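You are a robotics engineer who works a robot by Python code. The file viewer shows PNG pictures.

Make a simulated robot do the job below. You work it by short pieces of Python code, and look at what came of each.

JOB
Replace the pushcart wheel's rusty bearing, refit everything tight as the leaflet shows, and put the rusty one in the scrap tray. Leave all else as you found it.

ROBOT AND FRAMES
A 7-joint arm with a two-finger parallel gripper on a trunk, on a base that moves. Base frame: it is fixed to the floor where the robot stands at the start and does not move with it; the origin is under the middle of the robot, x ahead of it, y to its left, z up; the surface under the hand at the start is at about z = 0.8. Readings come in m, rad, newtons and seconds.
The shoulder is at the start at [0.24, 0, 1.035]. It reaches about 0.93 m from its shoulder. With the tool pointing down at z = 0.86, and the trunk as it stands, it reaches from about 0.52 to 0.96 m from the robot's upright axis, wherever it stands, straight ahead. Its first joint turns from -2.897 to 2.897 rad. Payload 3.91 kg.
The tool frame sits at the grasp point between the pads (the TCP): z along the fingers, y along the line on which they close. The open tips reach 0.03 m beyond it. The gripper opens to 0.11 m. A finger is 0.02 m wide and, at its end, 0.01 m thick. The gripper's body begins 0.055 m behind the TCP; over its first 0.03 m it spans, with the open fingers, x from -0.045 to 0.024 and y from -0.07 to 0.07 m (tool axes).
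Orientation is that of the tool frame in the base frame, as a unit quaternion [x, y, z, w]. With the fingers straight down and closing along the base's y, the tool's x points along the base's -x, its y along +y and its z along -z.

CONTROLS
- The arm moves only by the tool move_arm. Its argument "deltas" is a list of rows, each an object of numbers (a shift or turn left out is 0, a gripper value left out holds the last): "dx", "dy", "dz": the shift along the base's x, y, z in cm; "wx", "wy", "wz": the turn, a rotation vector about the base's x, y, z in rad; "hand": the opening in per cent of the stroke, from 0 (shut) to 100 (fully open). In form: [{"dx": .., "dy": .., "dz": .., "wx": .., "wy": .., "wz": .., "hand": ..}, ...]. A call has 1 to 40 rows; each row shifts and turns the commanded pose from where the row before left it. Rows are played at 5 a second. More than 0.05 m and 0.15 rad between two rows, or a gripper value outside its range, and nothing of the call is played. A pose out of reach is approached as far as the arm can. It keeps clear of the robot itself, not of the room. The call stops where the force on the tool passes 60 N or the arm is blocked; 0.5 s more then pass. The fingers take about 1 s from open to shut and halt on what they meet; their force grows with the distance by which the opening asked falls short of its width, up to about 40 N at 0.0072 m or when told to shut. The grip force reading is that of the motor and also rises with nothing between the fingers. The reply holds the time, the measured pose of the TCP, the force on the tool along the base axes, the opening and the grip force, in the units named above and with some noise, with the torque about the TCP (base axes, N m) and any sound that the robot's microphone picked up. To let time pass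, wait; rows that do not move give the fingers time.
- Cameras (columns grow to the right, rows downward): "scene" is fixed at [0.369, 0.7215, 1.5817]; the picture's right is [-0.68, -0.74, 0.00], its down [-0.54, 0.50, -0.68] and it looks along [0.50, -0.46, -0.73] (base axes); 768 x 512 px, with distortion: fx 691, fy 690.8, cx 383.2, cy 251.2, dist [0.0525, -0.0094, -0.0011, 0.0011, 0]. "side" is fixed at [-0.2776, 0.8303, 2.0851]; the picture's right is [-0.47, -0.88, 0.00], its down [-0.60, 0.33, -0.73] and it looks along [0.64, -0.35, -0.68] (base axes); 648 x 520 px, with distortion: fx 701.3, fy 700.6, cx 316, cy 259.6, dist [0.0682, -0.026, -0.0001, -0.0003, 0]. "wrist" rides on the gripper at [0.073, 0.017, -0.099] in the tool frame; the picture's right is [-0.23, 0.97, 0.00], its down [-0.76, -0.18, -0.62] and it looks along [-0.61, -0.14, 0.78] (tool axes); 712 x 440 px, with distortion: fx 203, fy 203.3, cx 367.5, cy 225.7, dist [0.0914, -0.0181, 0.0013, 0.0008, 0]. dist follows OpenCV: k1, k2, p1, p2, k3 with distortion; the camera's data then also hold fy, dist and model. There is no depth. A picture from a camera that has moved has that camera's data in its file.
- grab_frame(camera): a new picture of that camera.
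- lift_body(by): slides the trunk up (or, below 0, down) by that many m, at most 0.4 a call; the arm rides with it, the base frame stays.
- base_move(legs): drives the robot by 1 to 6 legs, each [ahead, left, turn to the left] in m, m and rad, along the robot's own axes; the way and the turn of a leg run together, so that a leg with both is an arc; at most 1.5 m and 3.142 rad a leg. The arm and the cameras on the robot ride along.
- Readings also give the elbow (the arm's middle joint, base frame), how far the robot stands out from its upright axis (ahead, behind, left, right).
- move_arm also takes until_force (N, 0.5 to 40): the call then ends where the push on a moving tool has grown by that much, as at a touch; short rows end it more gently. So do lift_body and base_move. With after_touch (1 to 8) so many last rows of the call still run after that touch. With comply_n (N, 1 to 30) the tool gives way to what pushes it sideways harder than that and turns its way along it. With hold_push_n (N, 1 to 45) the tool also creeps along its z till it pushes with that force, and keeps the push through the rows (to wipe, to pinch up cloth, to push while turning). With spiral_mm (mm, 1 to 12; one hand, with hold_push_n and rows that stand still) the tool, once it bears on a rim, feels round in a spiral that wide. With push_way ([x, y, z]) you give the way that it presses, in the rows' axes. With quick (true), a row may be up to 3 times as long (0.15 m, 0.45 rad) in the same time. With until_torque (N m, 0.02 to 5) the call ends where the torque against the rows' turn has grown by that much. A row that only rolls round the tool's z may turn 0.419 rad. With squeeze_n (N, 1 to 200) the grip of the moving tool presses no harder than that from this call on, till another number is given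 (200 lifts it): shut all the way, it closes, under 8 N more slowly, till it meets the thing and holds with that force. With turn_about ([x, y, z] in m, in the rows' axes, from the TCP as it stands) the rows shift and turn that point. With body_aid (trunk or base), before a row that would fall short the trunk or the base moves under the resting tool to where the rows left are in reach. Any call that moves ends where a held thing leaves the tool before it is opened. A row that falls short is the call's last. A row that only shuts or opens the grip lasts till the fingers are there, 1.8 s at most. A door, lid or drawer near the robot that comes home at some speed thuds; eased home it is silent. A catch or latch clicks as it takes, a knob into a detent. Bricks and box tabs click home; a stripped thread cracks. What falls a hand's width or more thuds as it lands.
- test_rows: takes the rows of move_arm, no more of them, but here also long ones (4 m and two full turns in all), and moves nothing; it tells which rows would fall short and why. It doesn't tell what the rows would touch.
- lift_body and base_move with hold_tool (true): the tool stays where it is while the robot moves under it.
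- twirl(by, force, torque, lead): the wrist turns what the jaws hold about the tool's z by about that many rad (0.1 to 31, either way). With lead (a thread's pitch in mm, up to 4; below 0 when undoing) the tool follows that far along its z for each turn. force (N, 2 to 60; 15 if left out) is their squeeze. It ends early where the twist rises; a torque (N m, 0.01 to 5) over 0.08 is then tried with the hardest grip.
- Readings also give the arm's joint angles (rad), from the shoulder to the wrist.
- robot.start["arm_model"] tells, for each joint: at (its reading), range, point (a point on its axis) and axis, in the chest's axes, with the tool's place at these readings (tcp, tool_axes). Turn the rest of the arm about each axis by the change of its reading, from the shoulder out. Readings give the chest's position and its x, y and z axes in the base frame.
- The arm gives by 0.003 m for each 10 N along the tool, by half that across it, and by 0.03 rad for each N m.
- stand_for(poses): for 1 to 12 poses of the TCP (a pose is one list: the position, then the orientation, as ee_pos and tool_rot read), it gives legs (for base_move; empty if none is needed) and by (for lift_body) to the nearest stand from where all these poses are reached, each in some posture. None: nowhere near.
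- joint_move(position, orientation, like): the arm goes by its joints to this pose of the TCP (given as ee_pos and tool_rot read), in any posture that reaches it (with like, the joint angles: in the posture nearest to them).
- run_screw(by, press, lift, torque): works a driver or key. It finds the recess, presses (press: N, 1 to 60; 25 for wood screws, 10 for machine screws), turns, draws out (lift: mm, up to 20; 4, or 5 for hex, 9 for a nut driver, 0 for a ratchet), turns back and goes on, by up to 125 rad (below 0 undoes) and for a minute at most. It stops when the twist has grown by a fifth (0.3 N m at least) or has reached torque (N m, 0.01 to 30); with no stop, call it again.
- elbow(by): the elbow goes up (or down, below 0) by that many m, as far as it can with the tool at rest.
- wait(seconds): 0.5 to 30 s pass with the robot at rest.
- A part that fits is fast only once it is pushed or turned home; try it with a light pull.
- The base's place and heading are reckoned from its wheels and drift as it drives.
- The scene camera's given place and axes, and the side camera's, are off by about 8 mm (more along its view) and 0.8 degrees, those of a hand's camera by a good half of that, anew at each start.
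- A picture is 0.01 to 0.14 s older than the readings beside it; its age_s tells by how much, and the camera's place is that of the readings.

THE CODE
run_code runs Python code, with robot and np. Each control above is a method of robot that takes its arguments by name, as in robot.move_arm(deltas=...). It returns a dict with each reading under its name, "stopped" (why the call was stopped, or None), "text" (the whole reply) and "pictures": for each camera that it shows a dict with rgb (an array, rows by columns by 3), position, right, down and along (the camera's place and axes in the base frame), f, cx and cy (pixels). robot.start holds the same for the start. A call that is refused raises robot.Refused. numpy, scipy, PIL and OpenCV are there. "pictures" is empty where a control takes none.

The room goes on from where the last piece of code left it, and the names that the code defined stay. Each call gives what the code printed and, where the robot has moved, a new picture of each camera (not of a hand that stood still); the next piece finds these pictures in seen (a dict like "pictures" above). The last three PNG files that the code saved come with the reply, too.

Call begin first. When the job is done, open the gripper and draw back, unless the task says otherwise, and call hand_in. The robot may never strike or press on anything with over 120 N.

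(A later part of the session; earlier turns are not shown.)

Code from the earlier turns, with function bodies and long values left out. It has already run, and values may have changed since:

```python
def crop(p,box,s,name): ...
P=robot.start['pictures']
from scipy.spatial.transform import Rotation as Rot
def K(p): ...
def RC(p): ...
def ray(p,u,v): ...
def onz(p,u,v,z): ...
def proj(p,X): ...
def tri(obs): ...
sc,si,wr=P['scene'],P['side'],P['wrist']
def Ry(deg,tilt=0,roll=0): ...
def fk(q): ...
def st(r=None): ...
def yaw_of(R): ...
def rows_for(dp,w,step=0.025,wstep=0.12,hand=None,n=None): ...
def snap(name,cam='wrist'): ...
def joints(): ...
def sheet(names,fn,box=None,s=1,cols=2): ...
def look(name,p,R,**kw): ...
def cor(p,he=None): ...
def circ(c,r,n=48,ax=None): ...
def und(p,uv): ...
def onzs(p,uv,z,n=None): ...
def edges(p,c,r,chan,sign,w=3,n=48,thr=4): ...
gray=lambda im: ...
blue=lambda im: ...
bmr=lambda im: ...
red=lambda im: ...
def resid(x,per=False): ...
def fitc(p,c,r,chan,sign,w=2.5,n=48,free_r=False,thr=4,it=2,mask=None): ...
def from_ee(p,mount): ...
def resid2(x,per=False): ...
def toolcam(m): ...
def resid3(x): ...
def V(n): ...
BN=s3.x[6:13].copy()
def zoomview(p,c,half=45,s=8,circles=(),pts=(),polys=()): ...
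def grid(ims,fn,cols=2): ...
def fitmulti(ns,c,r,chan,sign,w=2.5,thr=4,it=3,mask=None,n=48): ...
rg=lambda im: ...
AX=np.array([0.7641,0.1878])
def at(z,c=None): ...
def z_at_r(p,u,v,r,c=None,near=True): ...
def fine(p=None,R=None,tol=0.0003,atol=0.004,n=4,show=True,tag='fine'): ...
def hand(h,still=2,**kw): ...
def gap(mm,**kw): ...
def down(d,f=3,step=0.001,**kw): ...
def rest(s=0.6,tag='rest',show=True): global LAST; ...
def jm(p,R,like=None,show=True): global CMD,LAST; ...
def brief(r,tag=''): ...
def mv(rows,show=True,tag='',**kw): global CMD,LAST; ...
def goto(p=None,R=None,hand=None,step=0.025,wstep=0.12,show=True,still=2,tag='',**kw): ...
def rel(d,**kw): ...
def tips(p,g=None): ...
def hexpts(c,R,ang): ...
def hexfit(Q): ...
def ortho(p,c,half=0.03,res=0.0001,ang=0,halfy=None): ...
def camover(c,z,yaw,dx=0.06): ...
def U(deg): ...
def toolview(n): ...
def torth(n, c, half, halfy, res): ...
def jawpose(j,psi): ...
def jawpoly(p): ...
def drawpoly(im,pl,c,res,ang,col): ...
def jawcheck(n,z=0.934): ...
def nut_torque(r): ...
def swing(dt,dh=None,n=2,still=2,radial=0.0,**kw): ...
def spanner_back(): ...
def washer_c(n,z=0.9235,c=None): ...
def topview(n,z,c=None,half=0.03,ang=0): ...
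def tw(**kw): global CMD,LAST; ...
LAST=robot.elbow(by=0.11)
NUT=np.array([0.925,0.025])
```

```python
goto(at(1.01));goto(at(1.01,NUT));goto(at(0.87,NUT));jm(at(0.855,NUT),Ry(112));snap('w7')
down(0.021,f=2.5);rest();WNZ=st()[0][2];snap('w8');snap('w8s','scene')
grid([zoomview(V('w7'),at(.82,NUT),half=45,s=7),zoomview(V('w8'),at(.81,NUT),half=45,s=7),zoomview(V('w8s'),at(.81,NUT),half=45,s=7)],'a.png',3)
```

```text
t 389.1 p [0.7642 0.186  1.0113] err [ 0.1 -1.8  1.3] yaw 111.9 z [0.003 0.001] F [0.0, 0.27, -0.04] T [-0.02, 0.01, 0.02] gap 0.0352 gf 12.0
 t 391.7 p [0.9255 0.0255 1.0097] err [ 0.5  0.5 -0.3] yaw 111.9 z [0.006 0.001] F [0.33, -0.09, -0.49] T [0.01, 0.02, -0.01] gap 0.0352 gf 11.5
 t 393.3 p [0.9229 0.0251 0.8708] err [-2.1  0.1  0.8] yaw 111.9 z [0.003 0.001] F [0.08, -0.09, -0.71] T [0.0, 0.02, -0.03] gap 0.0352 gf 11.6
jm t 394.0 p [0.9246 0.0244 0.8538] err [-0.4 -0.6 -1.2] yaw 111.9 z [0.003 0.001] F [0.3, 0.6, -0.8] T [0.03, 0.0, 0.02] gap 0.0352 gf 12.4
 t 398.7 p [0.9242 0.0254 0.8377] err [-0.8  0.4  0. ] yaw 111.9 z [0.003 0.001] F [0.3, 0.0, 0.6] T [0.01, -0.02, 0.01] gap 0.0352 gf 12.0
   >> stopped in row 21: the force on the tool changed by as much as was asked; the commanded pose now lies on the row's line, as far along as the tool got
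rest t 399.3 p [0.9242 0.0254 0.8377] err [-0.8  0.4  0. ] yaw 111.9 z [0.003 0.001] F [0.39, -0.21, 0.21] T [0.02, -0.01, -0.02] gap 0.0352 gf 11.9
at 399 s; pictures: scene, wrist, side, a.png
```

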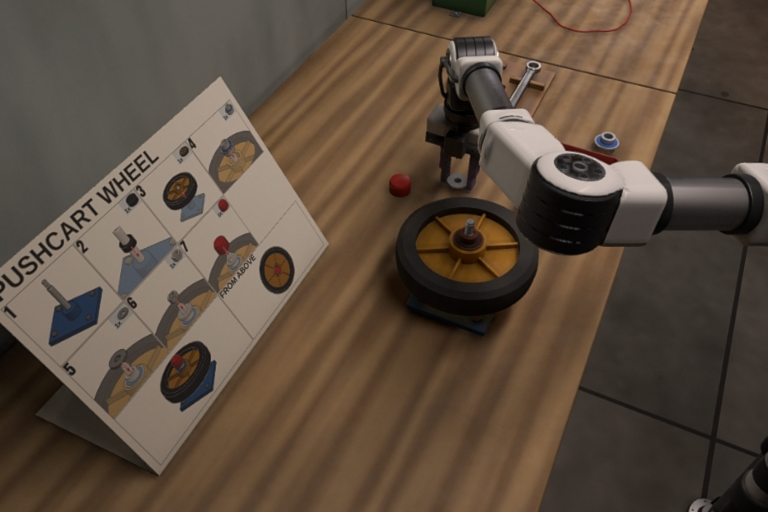

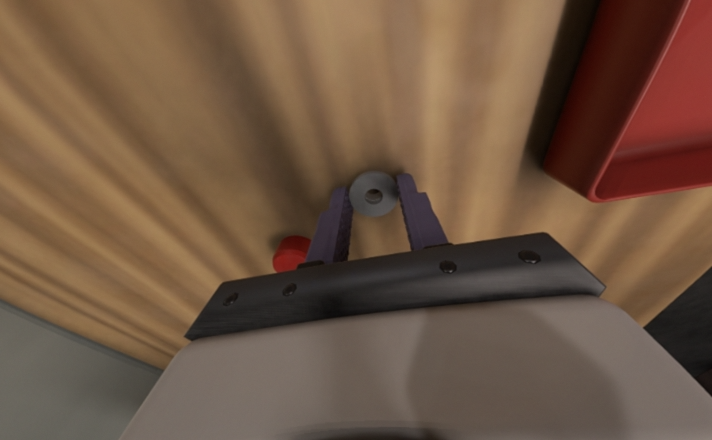

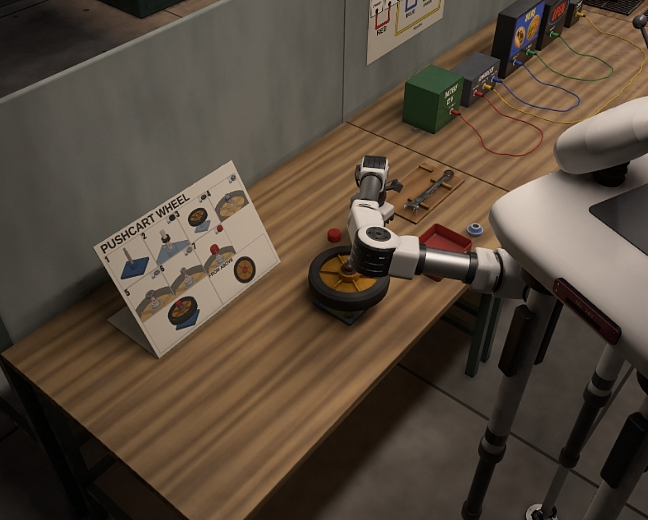

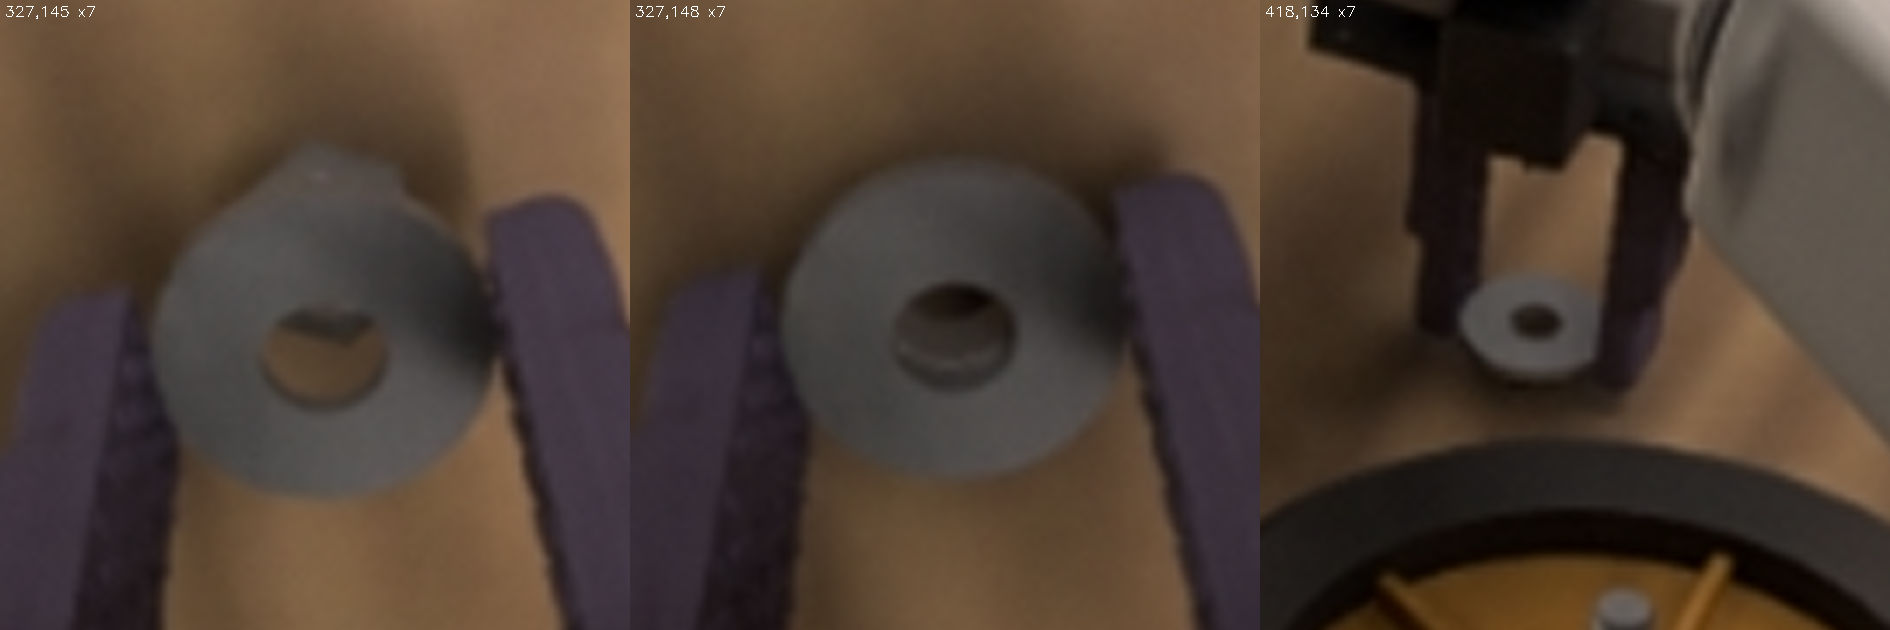

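```python
gap(48);goto(at(0.87,NUT),step=0.01);snap('w9')
goto(at(1.01,NUT));goto(at(1.01),hand=30)
jm(at(0.985),Ry(112));rest();snap('r0')
look('r1',at(0.985,AX+0.05*U(112)[:2]),Ry(112))
goto(at(0.985));goto(at(0.95),step=0.007);snap('r2')
down(0.016,f=3);rest();FLZ=st()[0][2];print('flange TCP',FLZ);snap('r3')
grid([zoomview(V('w9'),at(.81,NUT),half=45,s=7)]+[zoomview(V(n),at(.92),half=45,s=7) for n in ('r0','r1','r3')],'a.png',2)
```

```text
t 400.4 p [0.9242 0.0254 0.8377] err [-0.8  0.4  0. ] yaw 111.9 z [0.003 0.001] F [-0.09, 0.12, -0.08] T [-0.01, 0.02, 0.02] gap 0.0485 gf 0.1
 t 401.7 p [0.9262 0.0256 0.8711] err [1.2 0.6 1.1] yaw 111.9 z [0.003 0.001] F [0.13, 0.63, 0.21] T [0.0, 0.02, 0.0] gap 0.0485 gf 0.1
 t 403.5 p [0.9247 0.0251 1.0114] err [-0.3  0.1  1.4] yaw 111.9 z [0.003 0.001] F [-0.74, -0.16, 0.46] T [-0.03, -0.02, 0.01] gap 0.0485 gf 0.0
 t 405.9 p [0.7626 0.1875 1.0103] err [-1.5 -0.3  0.3] yaw 111.9 z [ 0.004 -0.001] F [0.01, 0.17, 0.08] T [0.01, 0.03, -0.02] gap 0.0333 gf 0.0
jm t 406.7 p [0.7638 0.1881 0.9855] err [-0.3  0.3  0.5] yaw 111.9 z [0.006 0.001] F [-0.9, -1.1, 0.2] T [-0.04, 0.0, -0.02] gap 0.0333 gf 0.1
rest t 407.3 p [0.7638 0.1882 0.9854] err [-0.3  0.4  0.4] yaw 111.9 z [ 0.004 -0.001] F [0.11, 0.1, 0.13] T [0.01, 0.02, 0.0] gap 0.0333 gf 0.0
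 t 408.4 p [0.7475 0.2351 0.9852] err [2.1 0.9 0.2] yaw 111.9 z [ 0.004 -0.001] F [0.22, 0.45, -0.18] T [0.0, 0.02, 0.0] gap 0.0333 gf 0.0
 t 409.6 p [0.7639 0.1872 0.9843] err [-0.2 -0.6 -0.7] yaw 111.9 z [0.006 0.001] F [0.13, 0.19, -0.04] T [-0.02, 0.0, -0.01] gap 0.0333 gf 0.0
 t 411.2 p [0.7632 0.1875 0.95  ] err [-0.9 -0.3  0. ] yaw 111.9 z [0.006 0.001] F [-0.06, -0.34, -0.09] T [0.02, 0.03, -0.03] gap 0.0333 gf 0.1
 t 414.7 p [0.7641 0.1878 0.9386] err [-0. -0.  0.] yaw 111.9 z [ 0.004 -0.001] F [0.0, -0.1, 1.2] T [0.0, 0.03, 0.0] gap 0.0333 gf 0.0
   >> stopped in row 15: the force on the tool changed by as much as was asked; the commanded pose now lies on the row's line, as far along as the tool got
rest t 415.3 p [0.7641 0.1878 0.9386] err [-0. -0.  0.] yaw 111.9 z [ 0.004 -0.001] F [-0.08, -0.36, 0.65] T [-0.01, 0.02, -0.02] gap 0.0333 gf 0.0
flange TCP 0.9386
at 415 s; pictures: scene, wrist, side, a.png
```

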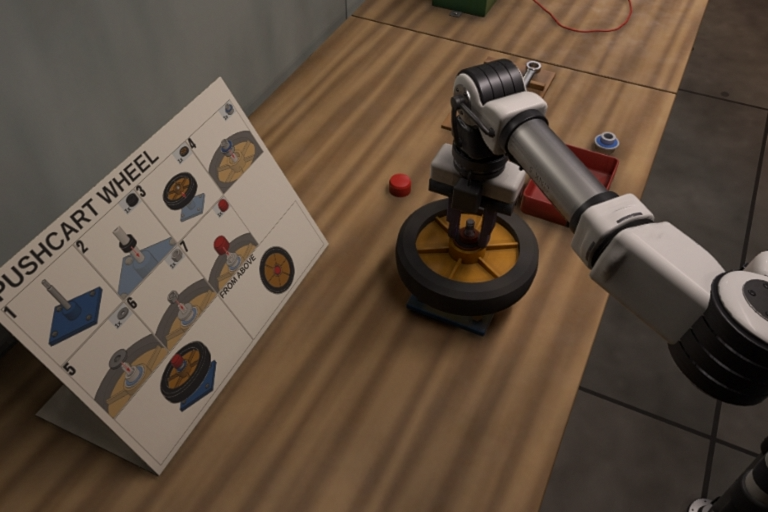

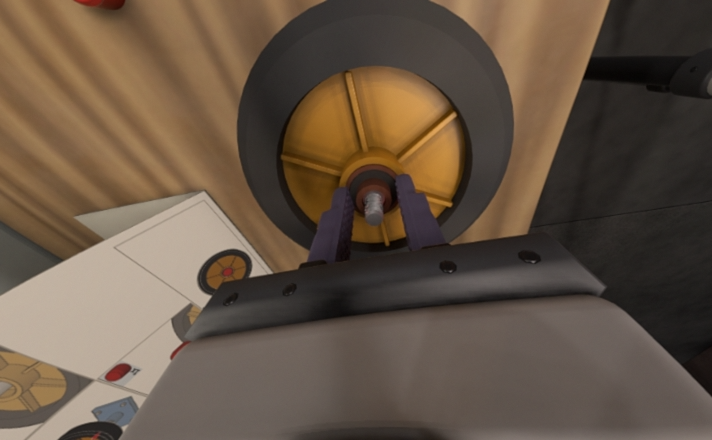

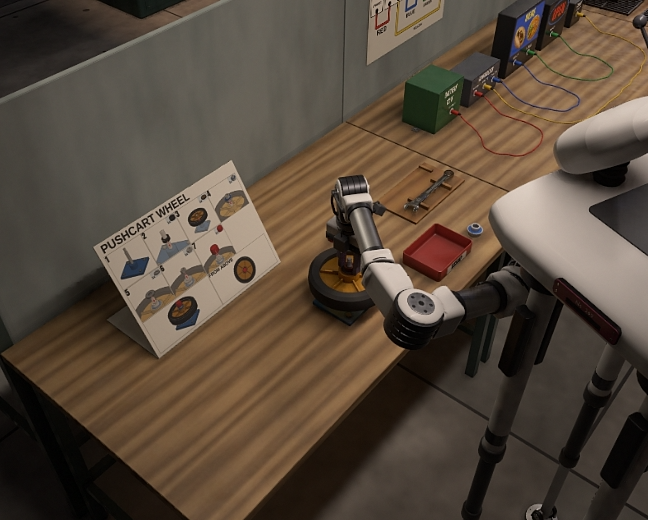

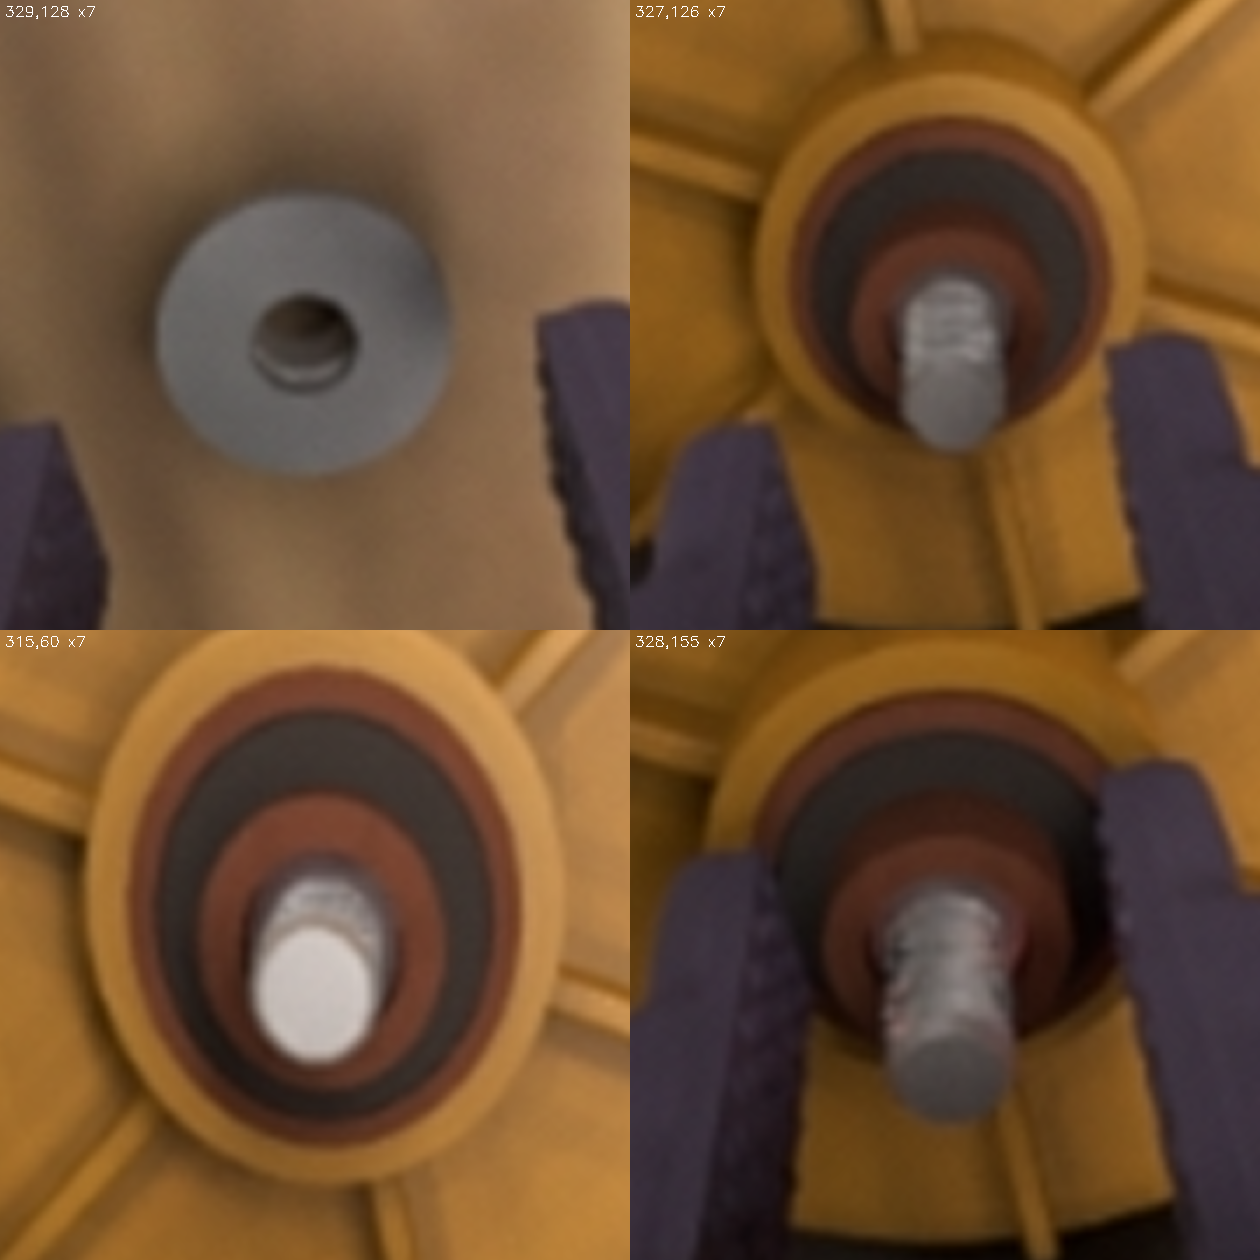

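```python
rel([0,0,0.002]);hand(0,still=3,squeeze_n=200);snap('r4');snap('r4s','scene');RGRIP=st()[0].copy()
for i in range(5):
    r=rel([0,0,0.002],step=0.001,still=3)
    if abs(r['mean force'][2])>25: break
snap('r5');snap('r5s','scene')
grid([zoomview(V('r4s'),at(.9),half=80,s=4),zoomview(V('r5s'),at(.9),half=80,s=4),zoomview(V('r4'),at(.92),half=40,s=8),zoomview(V('r5'),at(.92),half=40,s=8)],'a.png',2)
```

```text
t 416.0 p [0.7636 0.1874 0.941 ] err [-0.5 -0.4  0.4] yaw 111.9 z [ 0.004 -0.001] F [0.22, 0.29, 0.1] T [-0.02, 0.01, -0.01] gap 0.0333 gf 0.1
 t 417.4 p [0.7634 0.1873 0.9411] err [-0.7 -0.5  0.5] yaw 111.9 z [ 0.004 -0.001] F [-0.56, -0.5, 0.1] T [0.0, -0.02, 0.02] gap 0.0241 gf 40.2
 t 418.7 p [0.7633 0.1894 0.9422] err [-0.8  1.6 -0.4] yaw 111.9 z [ 0.004 -0.001] F [0.37, -0.33, -1.36] T [0.02, 0.02, 0.0] gap 0.0241 gf 40.0
 t 420.0 p [0.7624 0.188  0.9434] err [-1.7  0.2 -1.2] yaw 111.9 z [ 0.004 -0.001] F [0.17, 0.23, -1.29] T [-0.01, -0.02, -0.01] gap 0.0241 gf 39.9
 t 421.3 p [0.7653 0.1876 0.9468] err [ 1.2 -0.2  0.2] yaw 111.9 z [0. 0.] F [-0.51, -0.01, -0.71] T [0.02, 0.03, 0.01] gap 0.0241 gf 40.1
 t 422.6 p [0.763  0.1879 0.948 ] err [-1.1  0.1 -0.6] yaw 112.0 z [0.002 0.003] F [0.2, 0.92, -1.49] T [0.07, 0.01, -0.01] gap 0.0241 gf 39.9
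 t 423.9 p [0.7644 0.1874 0.9501] err [ 0.3 -0.4 -0.5] yaw 111.9 z [0.003 0.001] F [-0.01, 0.61, -1.18] T [-0.01, -0.01, -0.02] gap 0.0241 gf 40.0
at 424 s; pictures: scene, wrist, side, a.png
```

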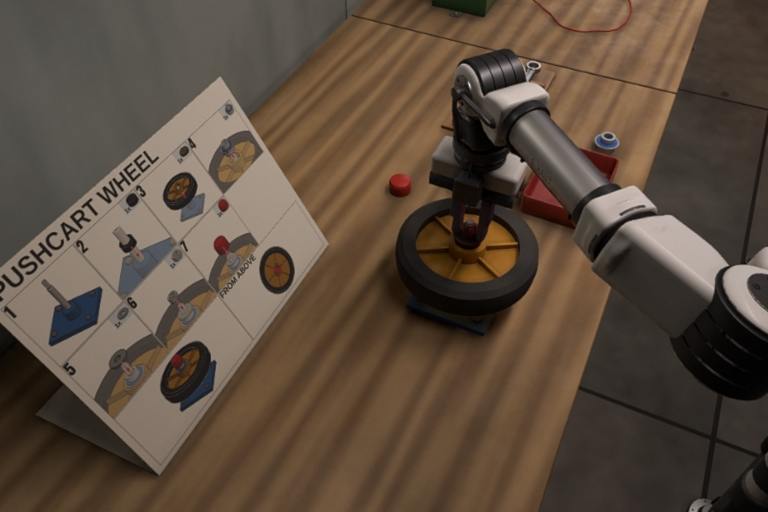

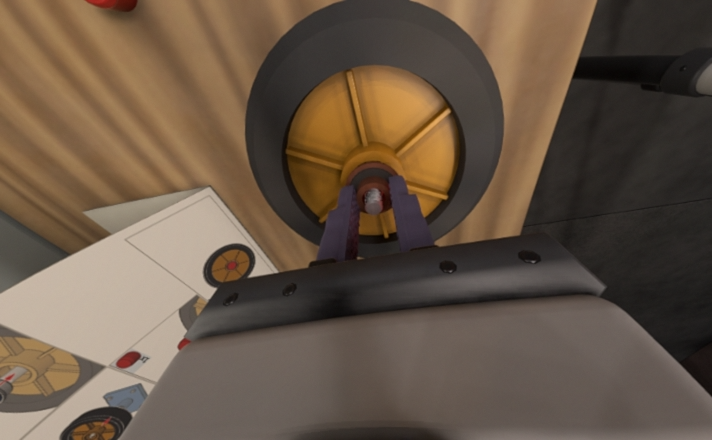

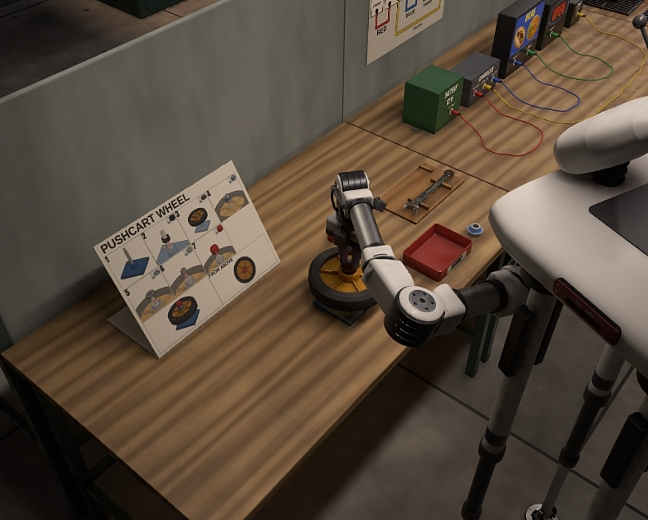

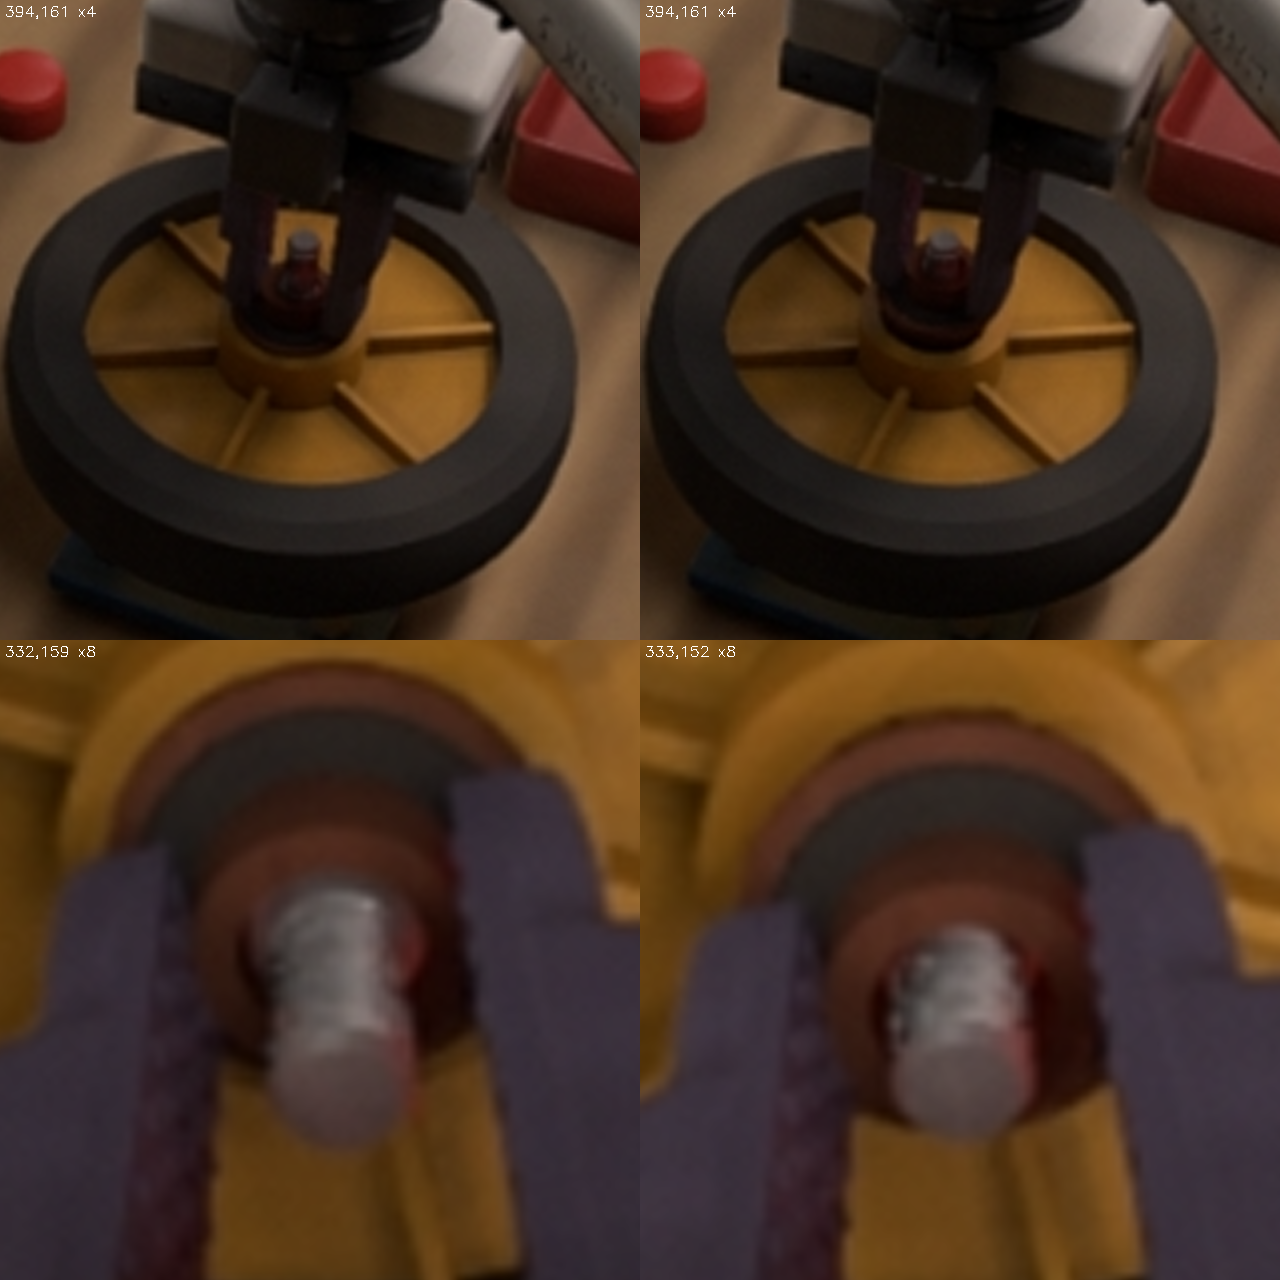

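```python
rel([0,0,0.05],step=0.003,until_force=6);goto(at(1.02),step=0.01);snap('r6s','scene')
Q=np.array([onz(sc,u,v,0.835) for u,v in ((551,141),(620,159),(594,216),(522,196))]);print(Q,Q.mean(0))
TRAY=Q.mean(0)[:2]
goto(at(1.02,TRAY));look('r7',at(0.93,TRAY),Ry(112));joints()
crop(P['wrist'],(320,140,440,245),7,'b.png')
grid([zoomview(V('r6s'),at(.93),half=80,s=4),zoomview(V('r7'),at(.82,TRAY),half=160,s=2)],'a.png',2)
```

```text
t 427.9 p [0.7645 0.188  0.9994] err [ 0.4  0.2 -1.2] yaw 111.9 z [0.003 0.001] F [-0.12, 0.06, -0.74] T [0.01, 0.0, 0.04] gap 0.0241 gf 39.7
 t 428.8 p [0.7656 0.1869 1.0196] err [ 1.5 -0.9 -0.4] yaw 111.9 z [0.003 0.001] F [-0.51, -0.32, -1.26] T [-0.01, -0.01, 0.01] gap 0.0241 gf 39.5
[[ 0.8742 -0.1364  0.835 ]
 [ 0.7662 -0.1814  0.835 ]
 [ 0.714  -0.0372  0.835 ]
 [ 0.8181  0.0082  0.835 ]] [ 0.7931 -0.0867  0.835 ]
 t 431.8 p [ 0.7936 -0.0859  1.0184] err [ 0.5  0.8 -1.6] yaw 112.0 z [0. 0.] F [-0.19, -0.77, -1.4] T [0.02, -0.01, 0.02] gap 0.0241 gf 40.2
 t 433.2 p [ 0.7927 -0.0871  0.9281] err [-0.4 -0.4 -1.9] yaw 111.9 z [0.003 0.001] F [-0.07, 0.33, -1.4] T [-0.01, 0.0, 0.0] gap 0.0241 gf 39.5
[-1.187, 1.881, 1.408, 2.258, 1.229, 1.494, 0.103] [0.5949, 0.2151, 1.1493] [0.3352, -0.0893, 1.0338] [0.1939, -0.0907, -0.001]
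at 433 s; pictures: scene, wrist, side, b.png, a.png
```

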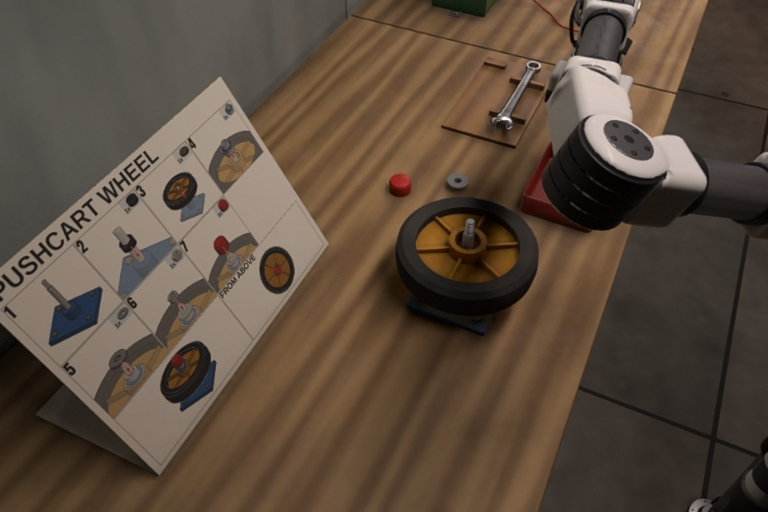

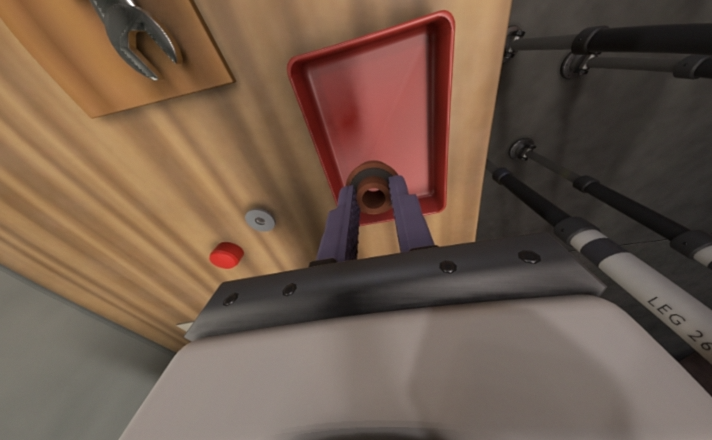

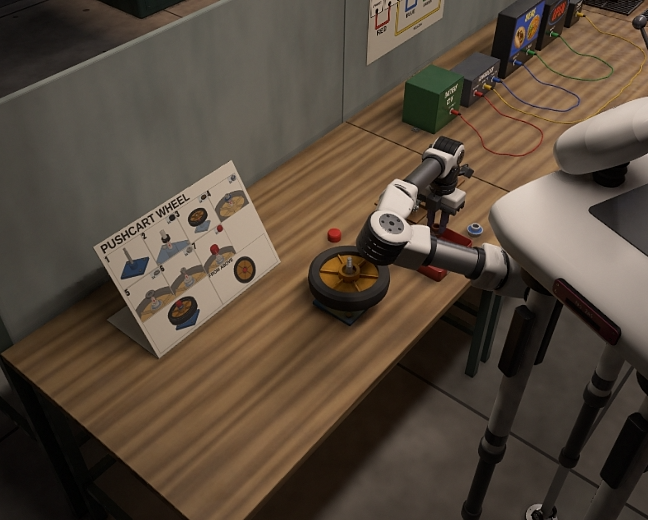

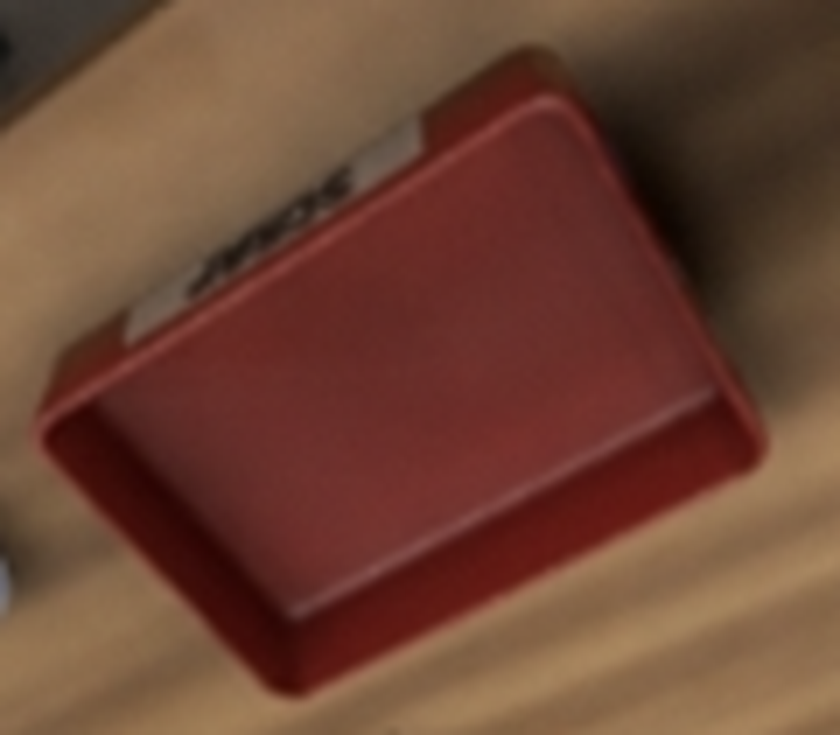

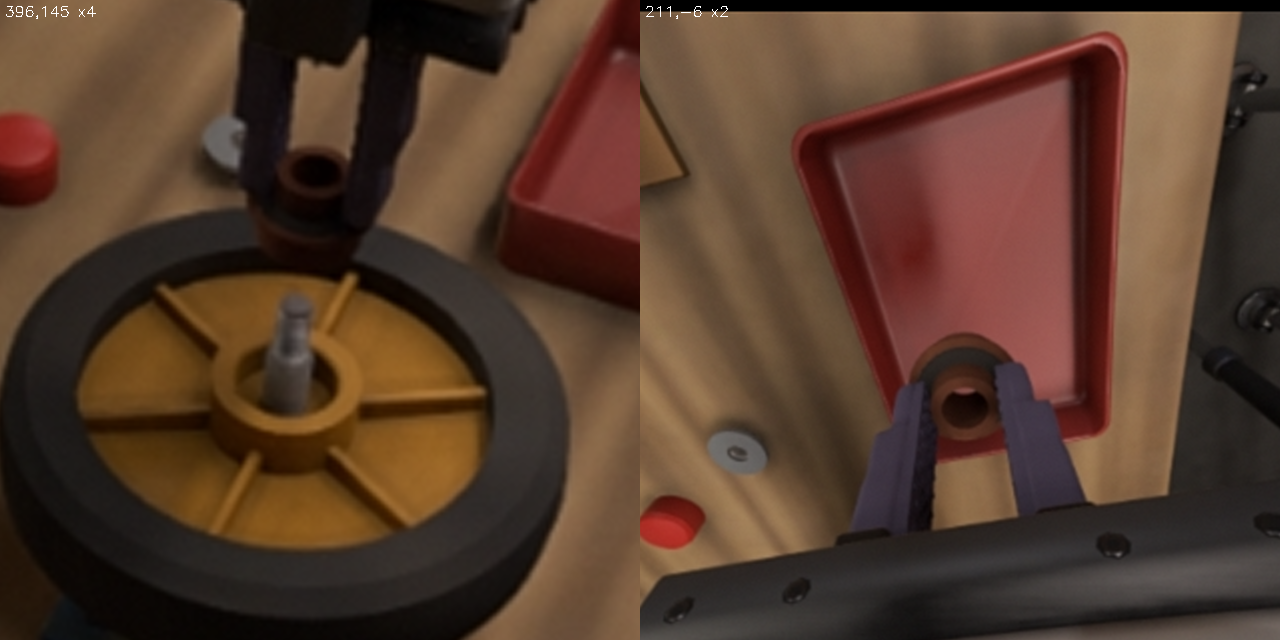

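```python
goto(at(0.866,TRAY),step=0.015);down(0.025,f=3);rest()
gap(38);goto(at(0.93,TRAY),step=0.015);snap('r8')
NB=BN[:2].copy()
goto(at(0.93,NB),hand=30);jm(at(0.88,NB),Ry(112));rest();snap('nb0');joints()
print(fitc(V('nb0'),at(0.8160,NB),0.0214,blue,-1),fitc(V('nb0'),at(0.8275,NB),0.008,gray,1))
grid([zoomview(V('r8'),at(.82,TRAY),half=160,s=2),zoomview(V('nb0'),at(.82,NB),half=40,s=8)],'a.png',2)
```

```text
t 434.7 p [ 0.7916 -0.0875  0.8649] err [-1.5 -0.8 -1.1] yaw 111.9 z [0. 0.] F [0.37, -0.09, -0.89] T [0.0, -0.01, 0.04] gap 0.0241 gf 39.8
 t 438.2 p [ 0.7935 -0.0872  0.8525] err [ 0.4 -0.5  0. ] yaw 111.9 z [0.003 0.001] F [-0.7, 0.1, 0.3] T [0.02, -0.04, -0.03] gap 0.0241 gf 39.8
   >> stopped in row 15: the force on the tool changed by as much as was asked; the commanded pose now lies on the row's line, as far along as the tool got
rest t 438.8 p [ 0.7935 -0.0872  0.8525] err [ 0.4 -0.5  0. ] yaw 111.9 z [0.003 0.001] F [0.01, 0.39, 0.05] T [0.02, -0.02, 0.01] gap 0.0241 gf 39.8
 t 439.9 p [ 0.794  -0.0878  0.8538] err [ 0.9 -1.1  1.3] yaw 111.9 z [0.003 0.001] F [-0.1, 0.06, -0.04] T [0.01, 0.0, -0.01] gap 0.038 gf 0.1
 t 441.6 p [ 0.7929 -0.087   0.9297] err [-0.2 -0.3 -0.3] yaw 111.9 z [0.003 0.001] F [-0.23, -0.3, 0.41] T [-0.01, -0.01, 0.01] gap 0.038 gf 0.1
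 t 443.6 p [ 0.8133 -0.2436  0.9294] err [-0.8  0.1 -0.6] yaw 112.0 z [0.002 0.003] F [0.22, -0.74, -0.15] T [0.0, 0.02, 0.0] gap 0.0329 gf 0.0
jm t 444.4 p [ 0.8146 -0.2442  0.8805] err [ 0.5 -0.5  0.5] yaw 111.9 z [0.002 0.003] F [0.0, -0.3, 0.6] T [-0.02, -0.01, -0.02] gap 0.0329 gf 0.0
rest t 445.0 p [ 0.8145 -0.2443  0.8804] err [ 0.4 -0.6  0.4] yaw 111.9 z [0.003 0.001] F [0.31, -0.17, 0.12] T [-0.03, 0.02, 0.02] gap 0.0329 gf 0.0
[-0.684, 1.845, 1.58, 2.121, 1.342, 1.421, -0.23] [0.7276, 0.1039, 1.1343] [0.3335, -0.0882, 1.0342] [0.1939, -0.0907, -0.001]
(array([ 0.8145, -0.2442,  0.816 ]), 0.0214, 48, 0.11) (array([ 0.8144, -0.2441,  0.8275]), 0.008, 48, 0.09)
at 445 s; pictures: scene, wrist, side, a.png
```

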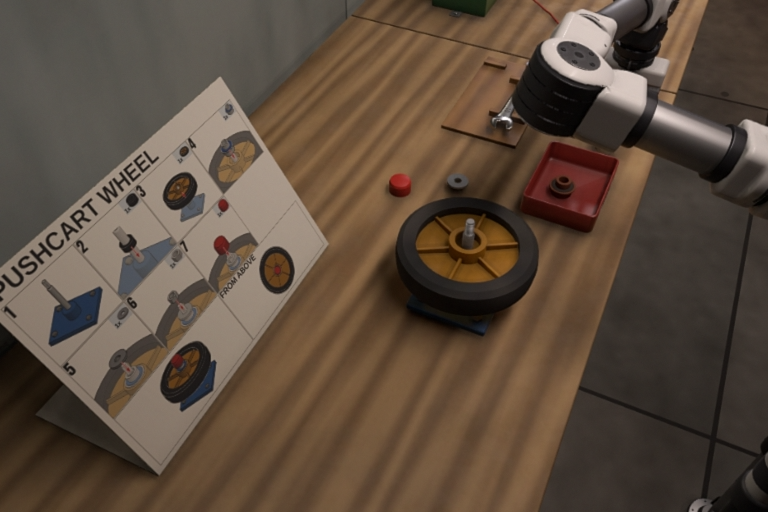

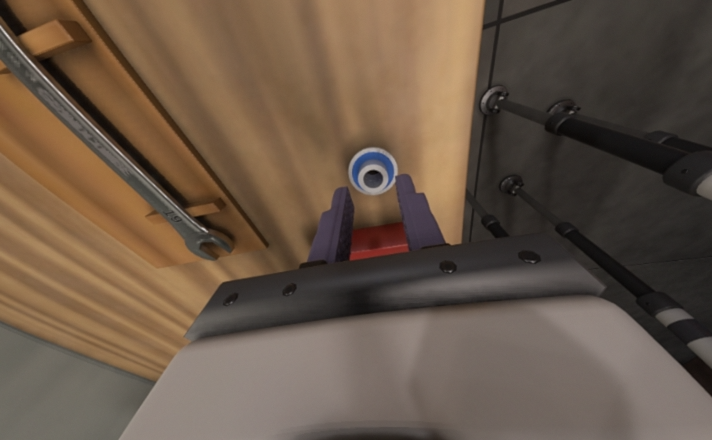

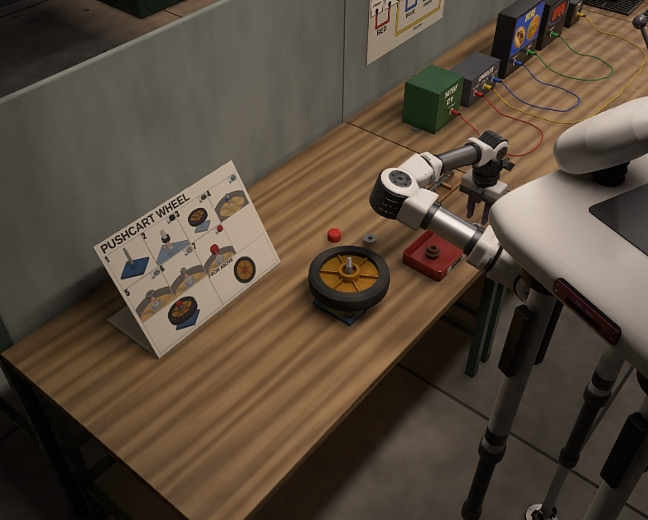

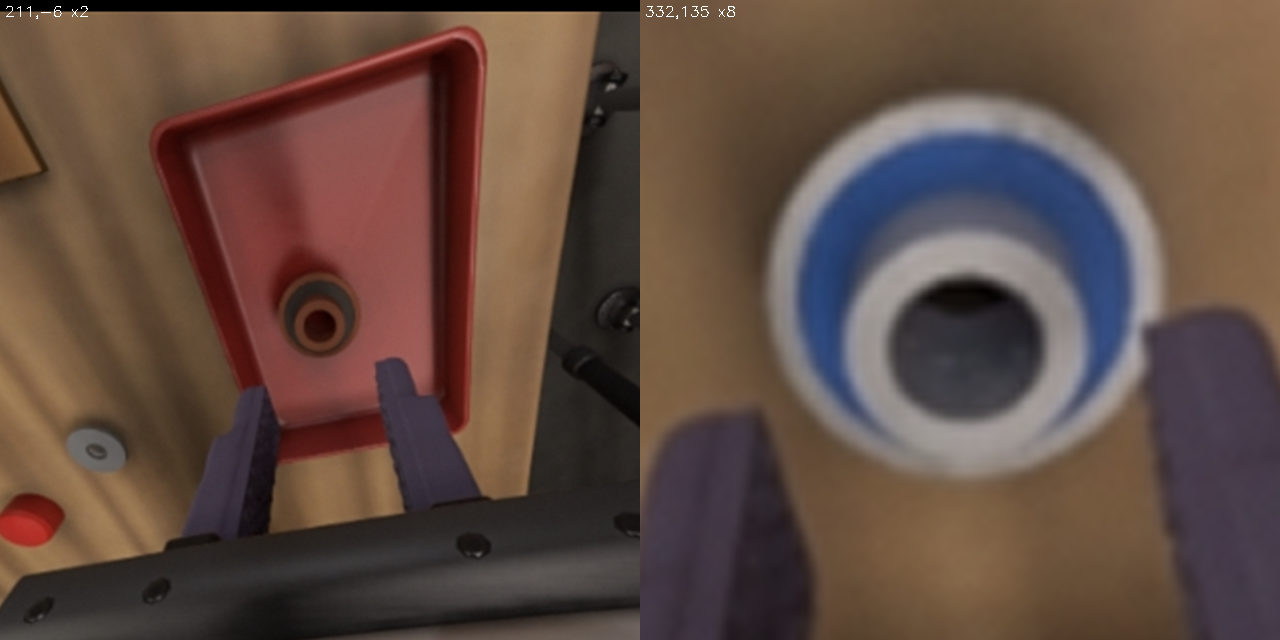

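```python
goto(at(0.857,NB),step=0.006);snap('nb1');print(fitc(V('nb1'),at(0.8275,NB),0.008,gray,1))
down(0.016,f=2.5);rest();NBF=st()[0][2]
rel([0,0,0.002]);hand(0,still=3,squeeze_n=200);NBG=st()[0][2];snap('nb2')
rel([0,0,0.03],step=0.005);snap('nb3')
Fm=np.diag([1,-1,-1.])
def TV(n):
    q=toolview(n);q['position']=Fm@q['position']
    for k in ('right','down','along'): q[k]=Fm@q[k]
    return q
def inhand(n,zt,r,chan,sign,**kw):
    c,r_,k,sd=fitc(TV(n),[0,0,-zt],r,chan,sign,**kw);return Fm@c*1000,round(r_*1000,2),k,sd
zf=0.03+(NBG-NBF)
for n in ('nb2','nb3'):
    print(n,inhand(n,zf-0.0115,0.008,gray,1,free_r=True),inhand(n,zf,0.0214,blue,-1,mask=lambda Q:Q[:,0]>0.012))
grid([zoomview(TV(n),[0,0,-0.025],half=40,s=8) for n in ('r4','nb3')],'a.png',2)
```

```text
t 446.4 p [ 0.8126 -0.2438  0.8569] err [-1.5 -0.1 -0.1] yaw 111.9 z [0.003 0.001] F [-0.32, -0.12, -0.01] T [0.01, 0.01, 0.01] gap 0.0329 gf 0.0
(array([ 0.8127, -0.244 ,  0.8275]), 0.008, 48, 0.11)
 t 449.5 p [ 0.8143 -0.2442  0.8452] err [ 0.2 -0.5  0. ] yaw 111.9 z [0.003 0.001] F [-0.1, -0.7, -0.1] T [0.0, -0.02, 0.0] gap 0.0329 gf 0.1
   >> stopped in row 13: the force on the tool changed by as much as was asked; the commanded pose now lies on the row's line, as far along as the tool got
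rest t 450.1 p [ 0.814  -0.2431  0.8457] err [-0.1  0.6  0.5] yaw 111.9 z [0.003 0.001] F [0.16, 0.12, 0.17] T [0.0, 0.01, 0.01] gap 0.0329 gf 0.0
 t 450.7 p [ 0.8144 -0.2452  0.8487] err [ 0.3 -1.5  1.5] yaw 111.9 z [0.003 0.001] F [-0.21, 0.05, -0.24] T [-0.03, 0.04, 0.01] gap 0.0329 gf 0.1
 t 452.1 p [ 0.8145 -0.2451  0.8488] err [ 0.4 -1.4  1.6] yaw 111.9 z [0.003 0.001] F [0.06, -0.02, 0.11] T [0.03, 0.04, -0.01] gap 0.0239 gf 40.5
 t 454.0 p [ 0.8145 -0.244   0.8785] err [ 0.4 -0.3  1.3] yaw 111.9 z [0.003 0.001] F [-0.4, -0.39, -1.12] T [0.0, 0.02, 0.01] gap 0.0239 gf 40.1
nb2 (array([-0.6361, -0.1016, 21.6   ]), np.float64(8.21), 48, 0.01) (array([-0.1345,  0.0459, 33.1   ]), 21.4, 15, 0.07)
nb3 (array([-0.6663, -0.1065, 21.6   ]), np.float64(8.17), 48, 0.07) (array([-0.2179, -0.102 , 33.1   ]), 21.4, 15, 0.08)
at 454 s; pictures: scene, wrist, side, a.png
```

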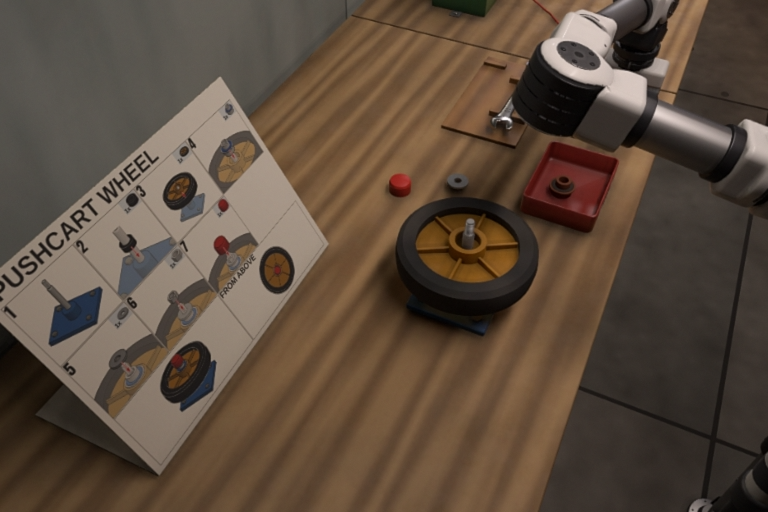

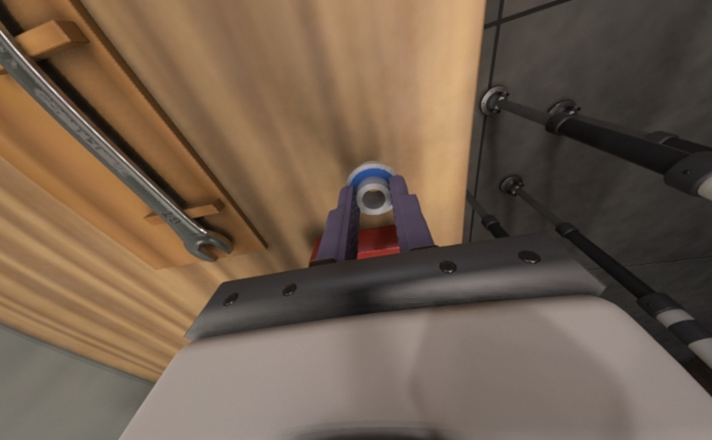

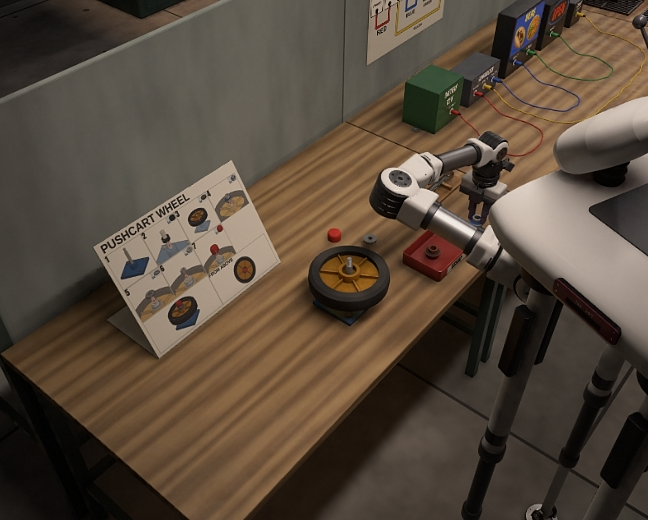

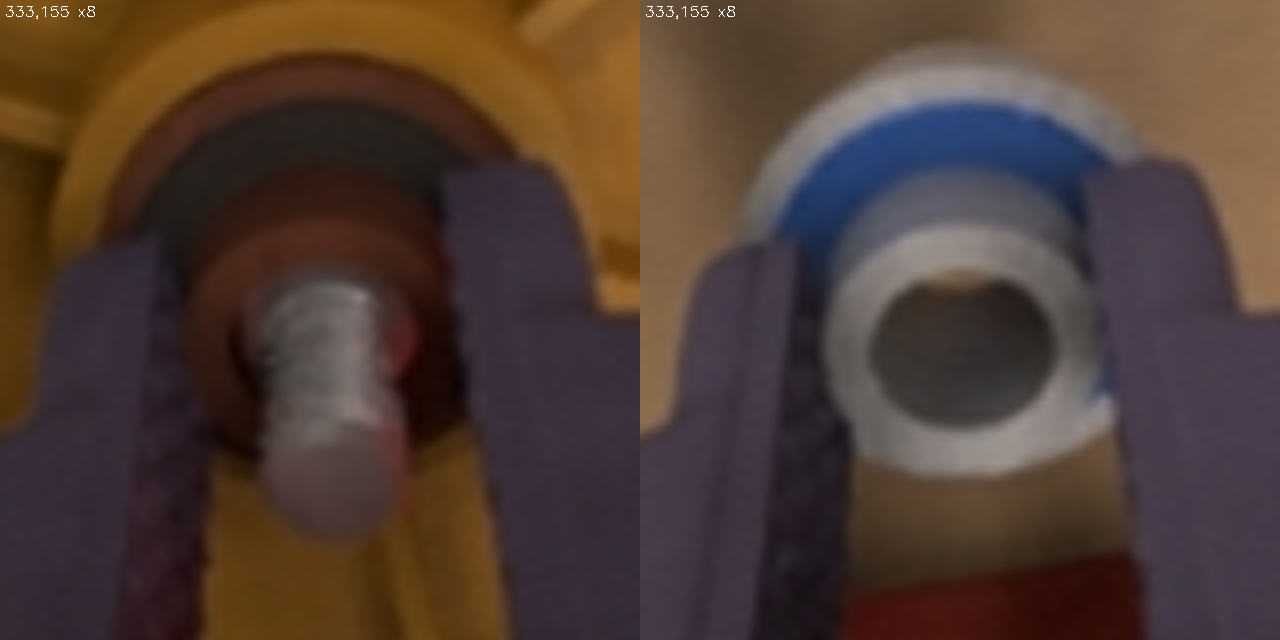

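```python
def wheel_c(n):
    p=V(n);d=p['position'][:2]-AX;d/=np.linalg.norm(d)
    c,r_,k,sd=fitc(p,at(0.8952),0.0704,red,-1,w=4,n=120,thr=10,mask=lambda Q:Q@d/0.0704>0.3)
    return c[:2]
def axis_err(n,zt=0.03,off=(0,0)):
    p=V(n);tip=p['ee']+Rot.from_quat(p['q']).apply([off[0],off[1],zt]);return wheel_c(n)-tip[:2]
for n in ('capgrip','n6','n8','w5','r3','r4','r5'): print(n,axis_err(n)*1000)
for n,z in (('n0',.924),('n2',.924),('n4',.924),('w4',.924)): print(n,(wheel_c(n)-washer_c(n,z)[0][:2])*1000)
goto(at(1.02,NB));goto(at(1.02));jm(at(1.0),Ry(112));rest();snap('i0');print(axis_err('i0',0.05)*1000);joints()
grid([zoomview(V('i0'),at(.94),half=45,s=8),zoomview(snap('s','scene'),at(.94),half=45,s=8)],'a.png',2)
```

```text
capgrip [-0.1235 -1.0928]
n6 [ 0.7449 -0.3579]
n8 [-1.4259 -1.2479]
w5 [-0.9676 -0.778 ]
r3 [-0.1708 -0.4344]
r4 [-0.4882 -1.0091]
r5 [-0.1174 -0.4792]
n0 [ 0.1697 -0.4546]
n2 [0.5811 0.336 ]
n4 [ 0.3644 -0.2269]
w4 [ 0.1341 -0.5517]
 t 455.8 p [ 0.8148 -0.2435  1.0215] err [0.7 0.2 1.5] yaw 111.9 z [0.002 0.003] F [0.23, 0.39, -0.49] T [0.0, 0.03, 0.03] gap 0.0239 gf 40.1
 t 459.8 p [0.7651 0.1887 1.0214] err [1.  0.9 1.4] yaw 111.9 z [0.003 0.001] F [0.99, 0.66, -0.9] T [0.0, -0.02, 0.01] gap 0.0239 gf 40.3
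jm t 460.5 p [0.7651 0.1885 1.0006] err [1.  0.7 0.6] yaw 111.9 z [0.003 0.001] F [0.1, 0.0, -0.7] T [0.02, 0.0, -0.02] gap 0.0239 gf 39.9
rest t 461.1 p [0.7649 0.1884 1.001 ] err [0.8 0.6 1. ] yaw 111.9 z [0.003 0.001] F [0.01, 0.17, -0.98] T [-0.04, 0.01, -0.01] gap 0.0239 gf 40.3
[-0.5356 -0.531 ]
[-1.716, 1.805, 1.269, 1.951, 1.237, 1.752, 0.885] [0.419, 0.2613, 1.1282] [0.3347, -0.0883, 1.0346] [0.1939, -0.0907, -0.001]
at 461 s; pictures: scene, wrist, side, a.png
```

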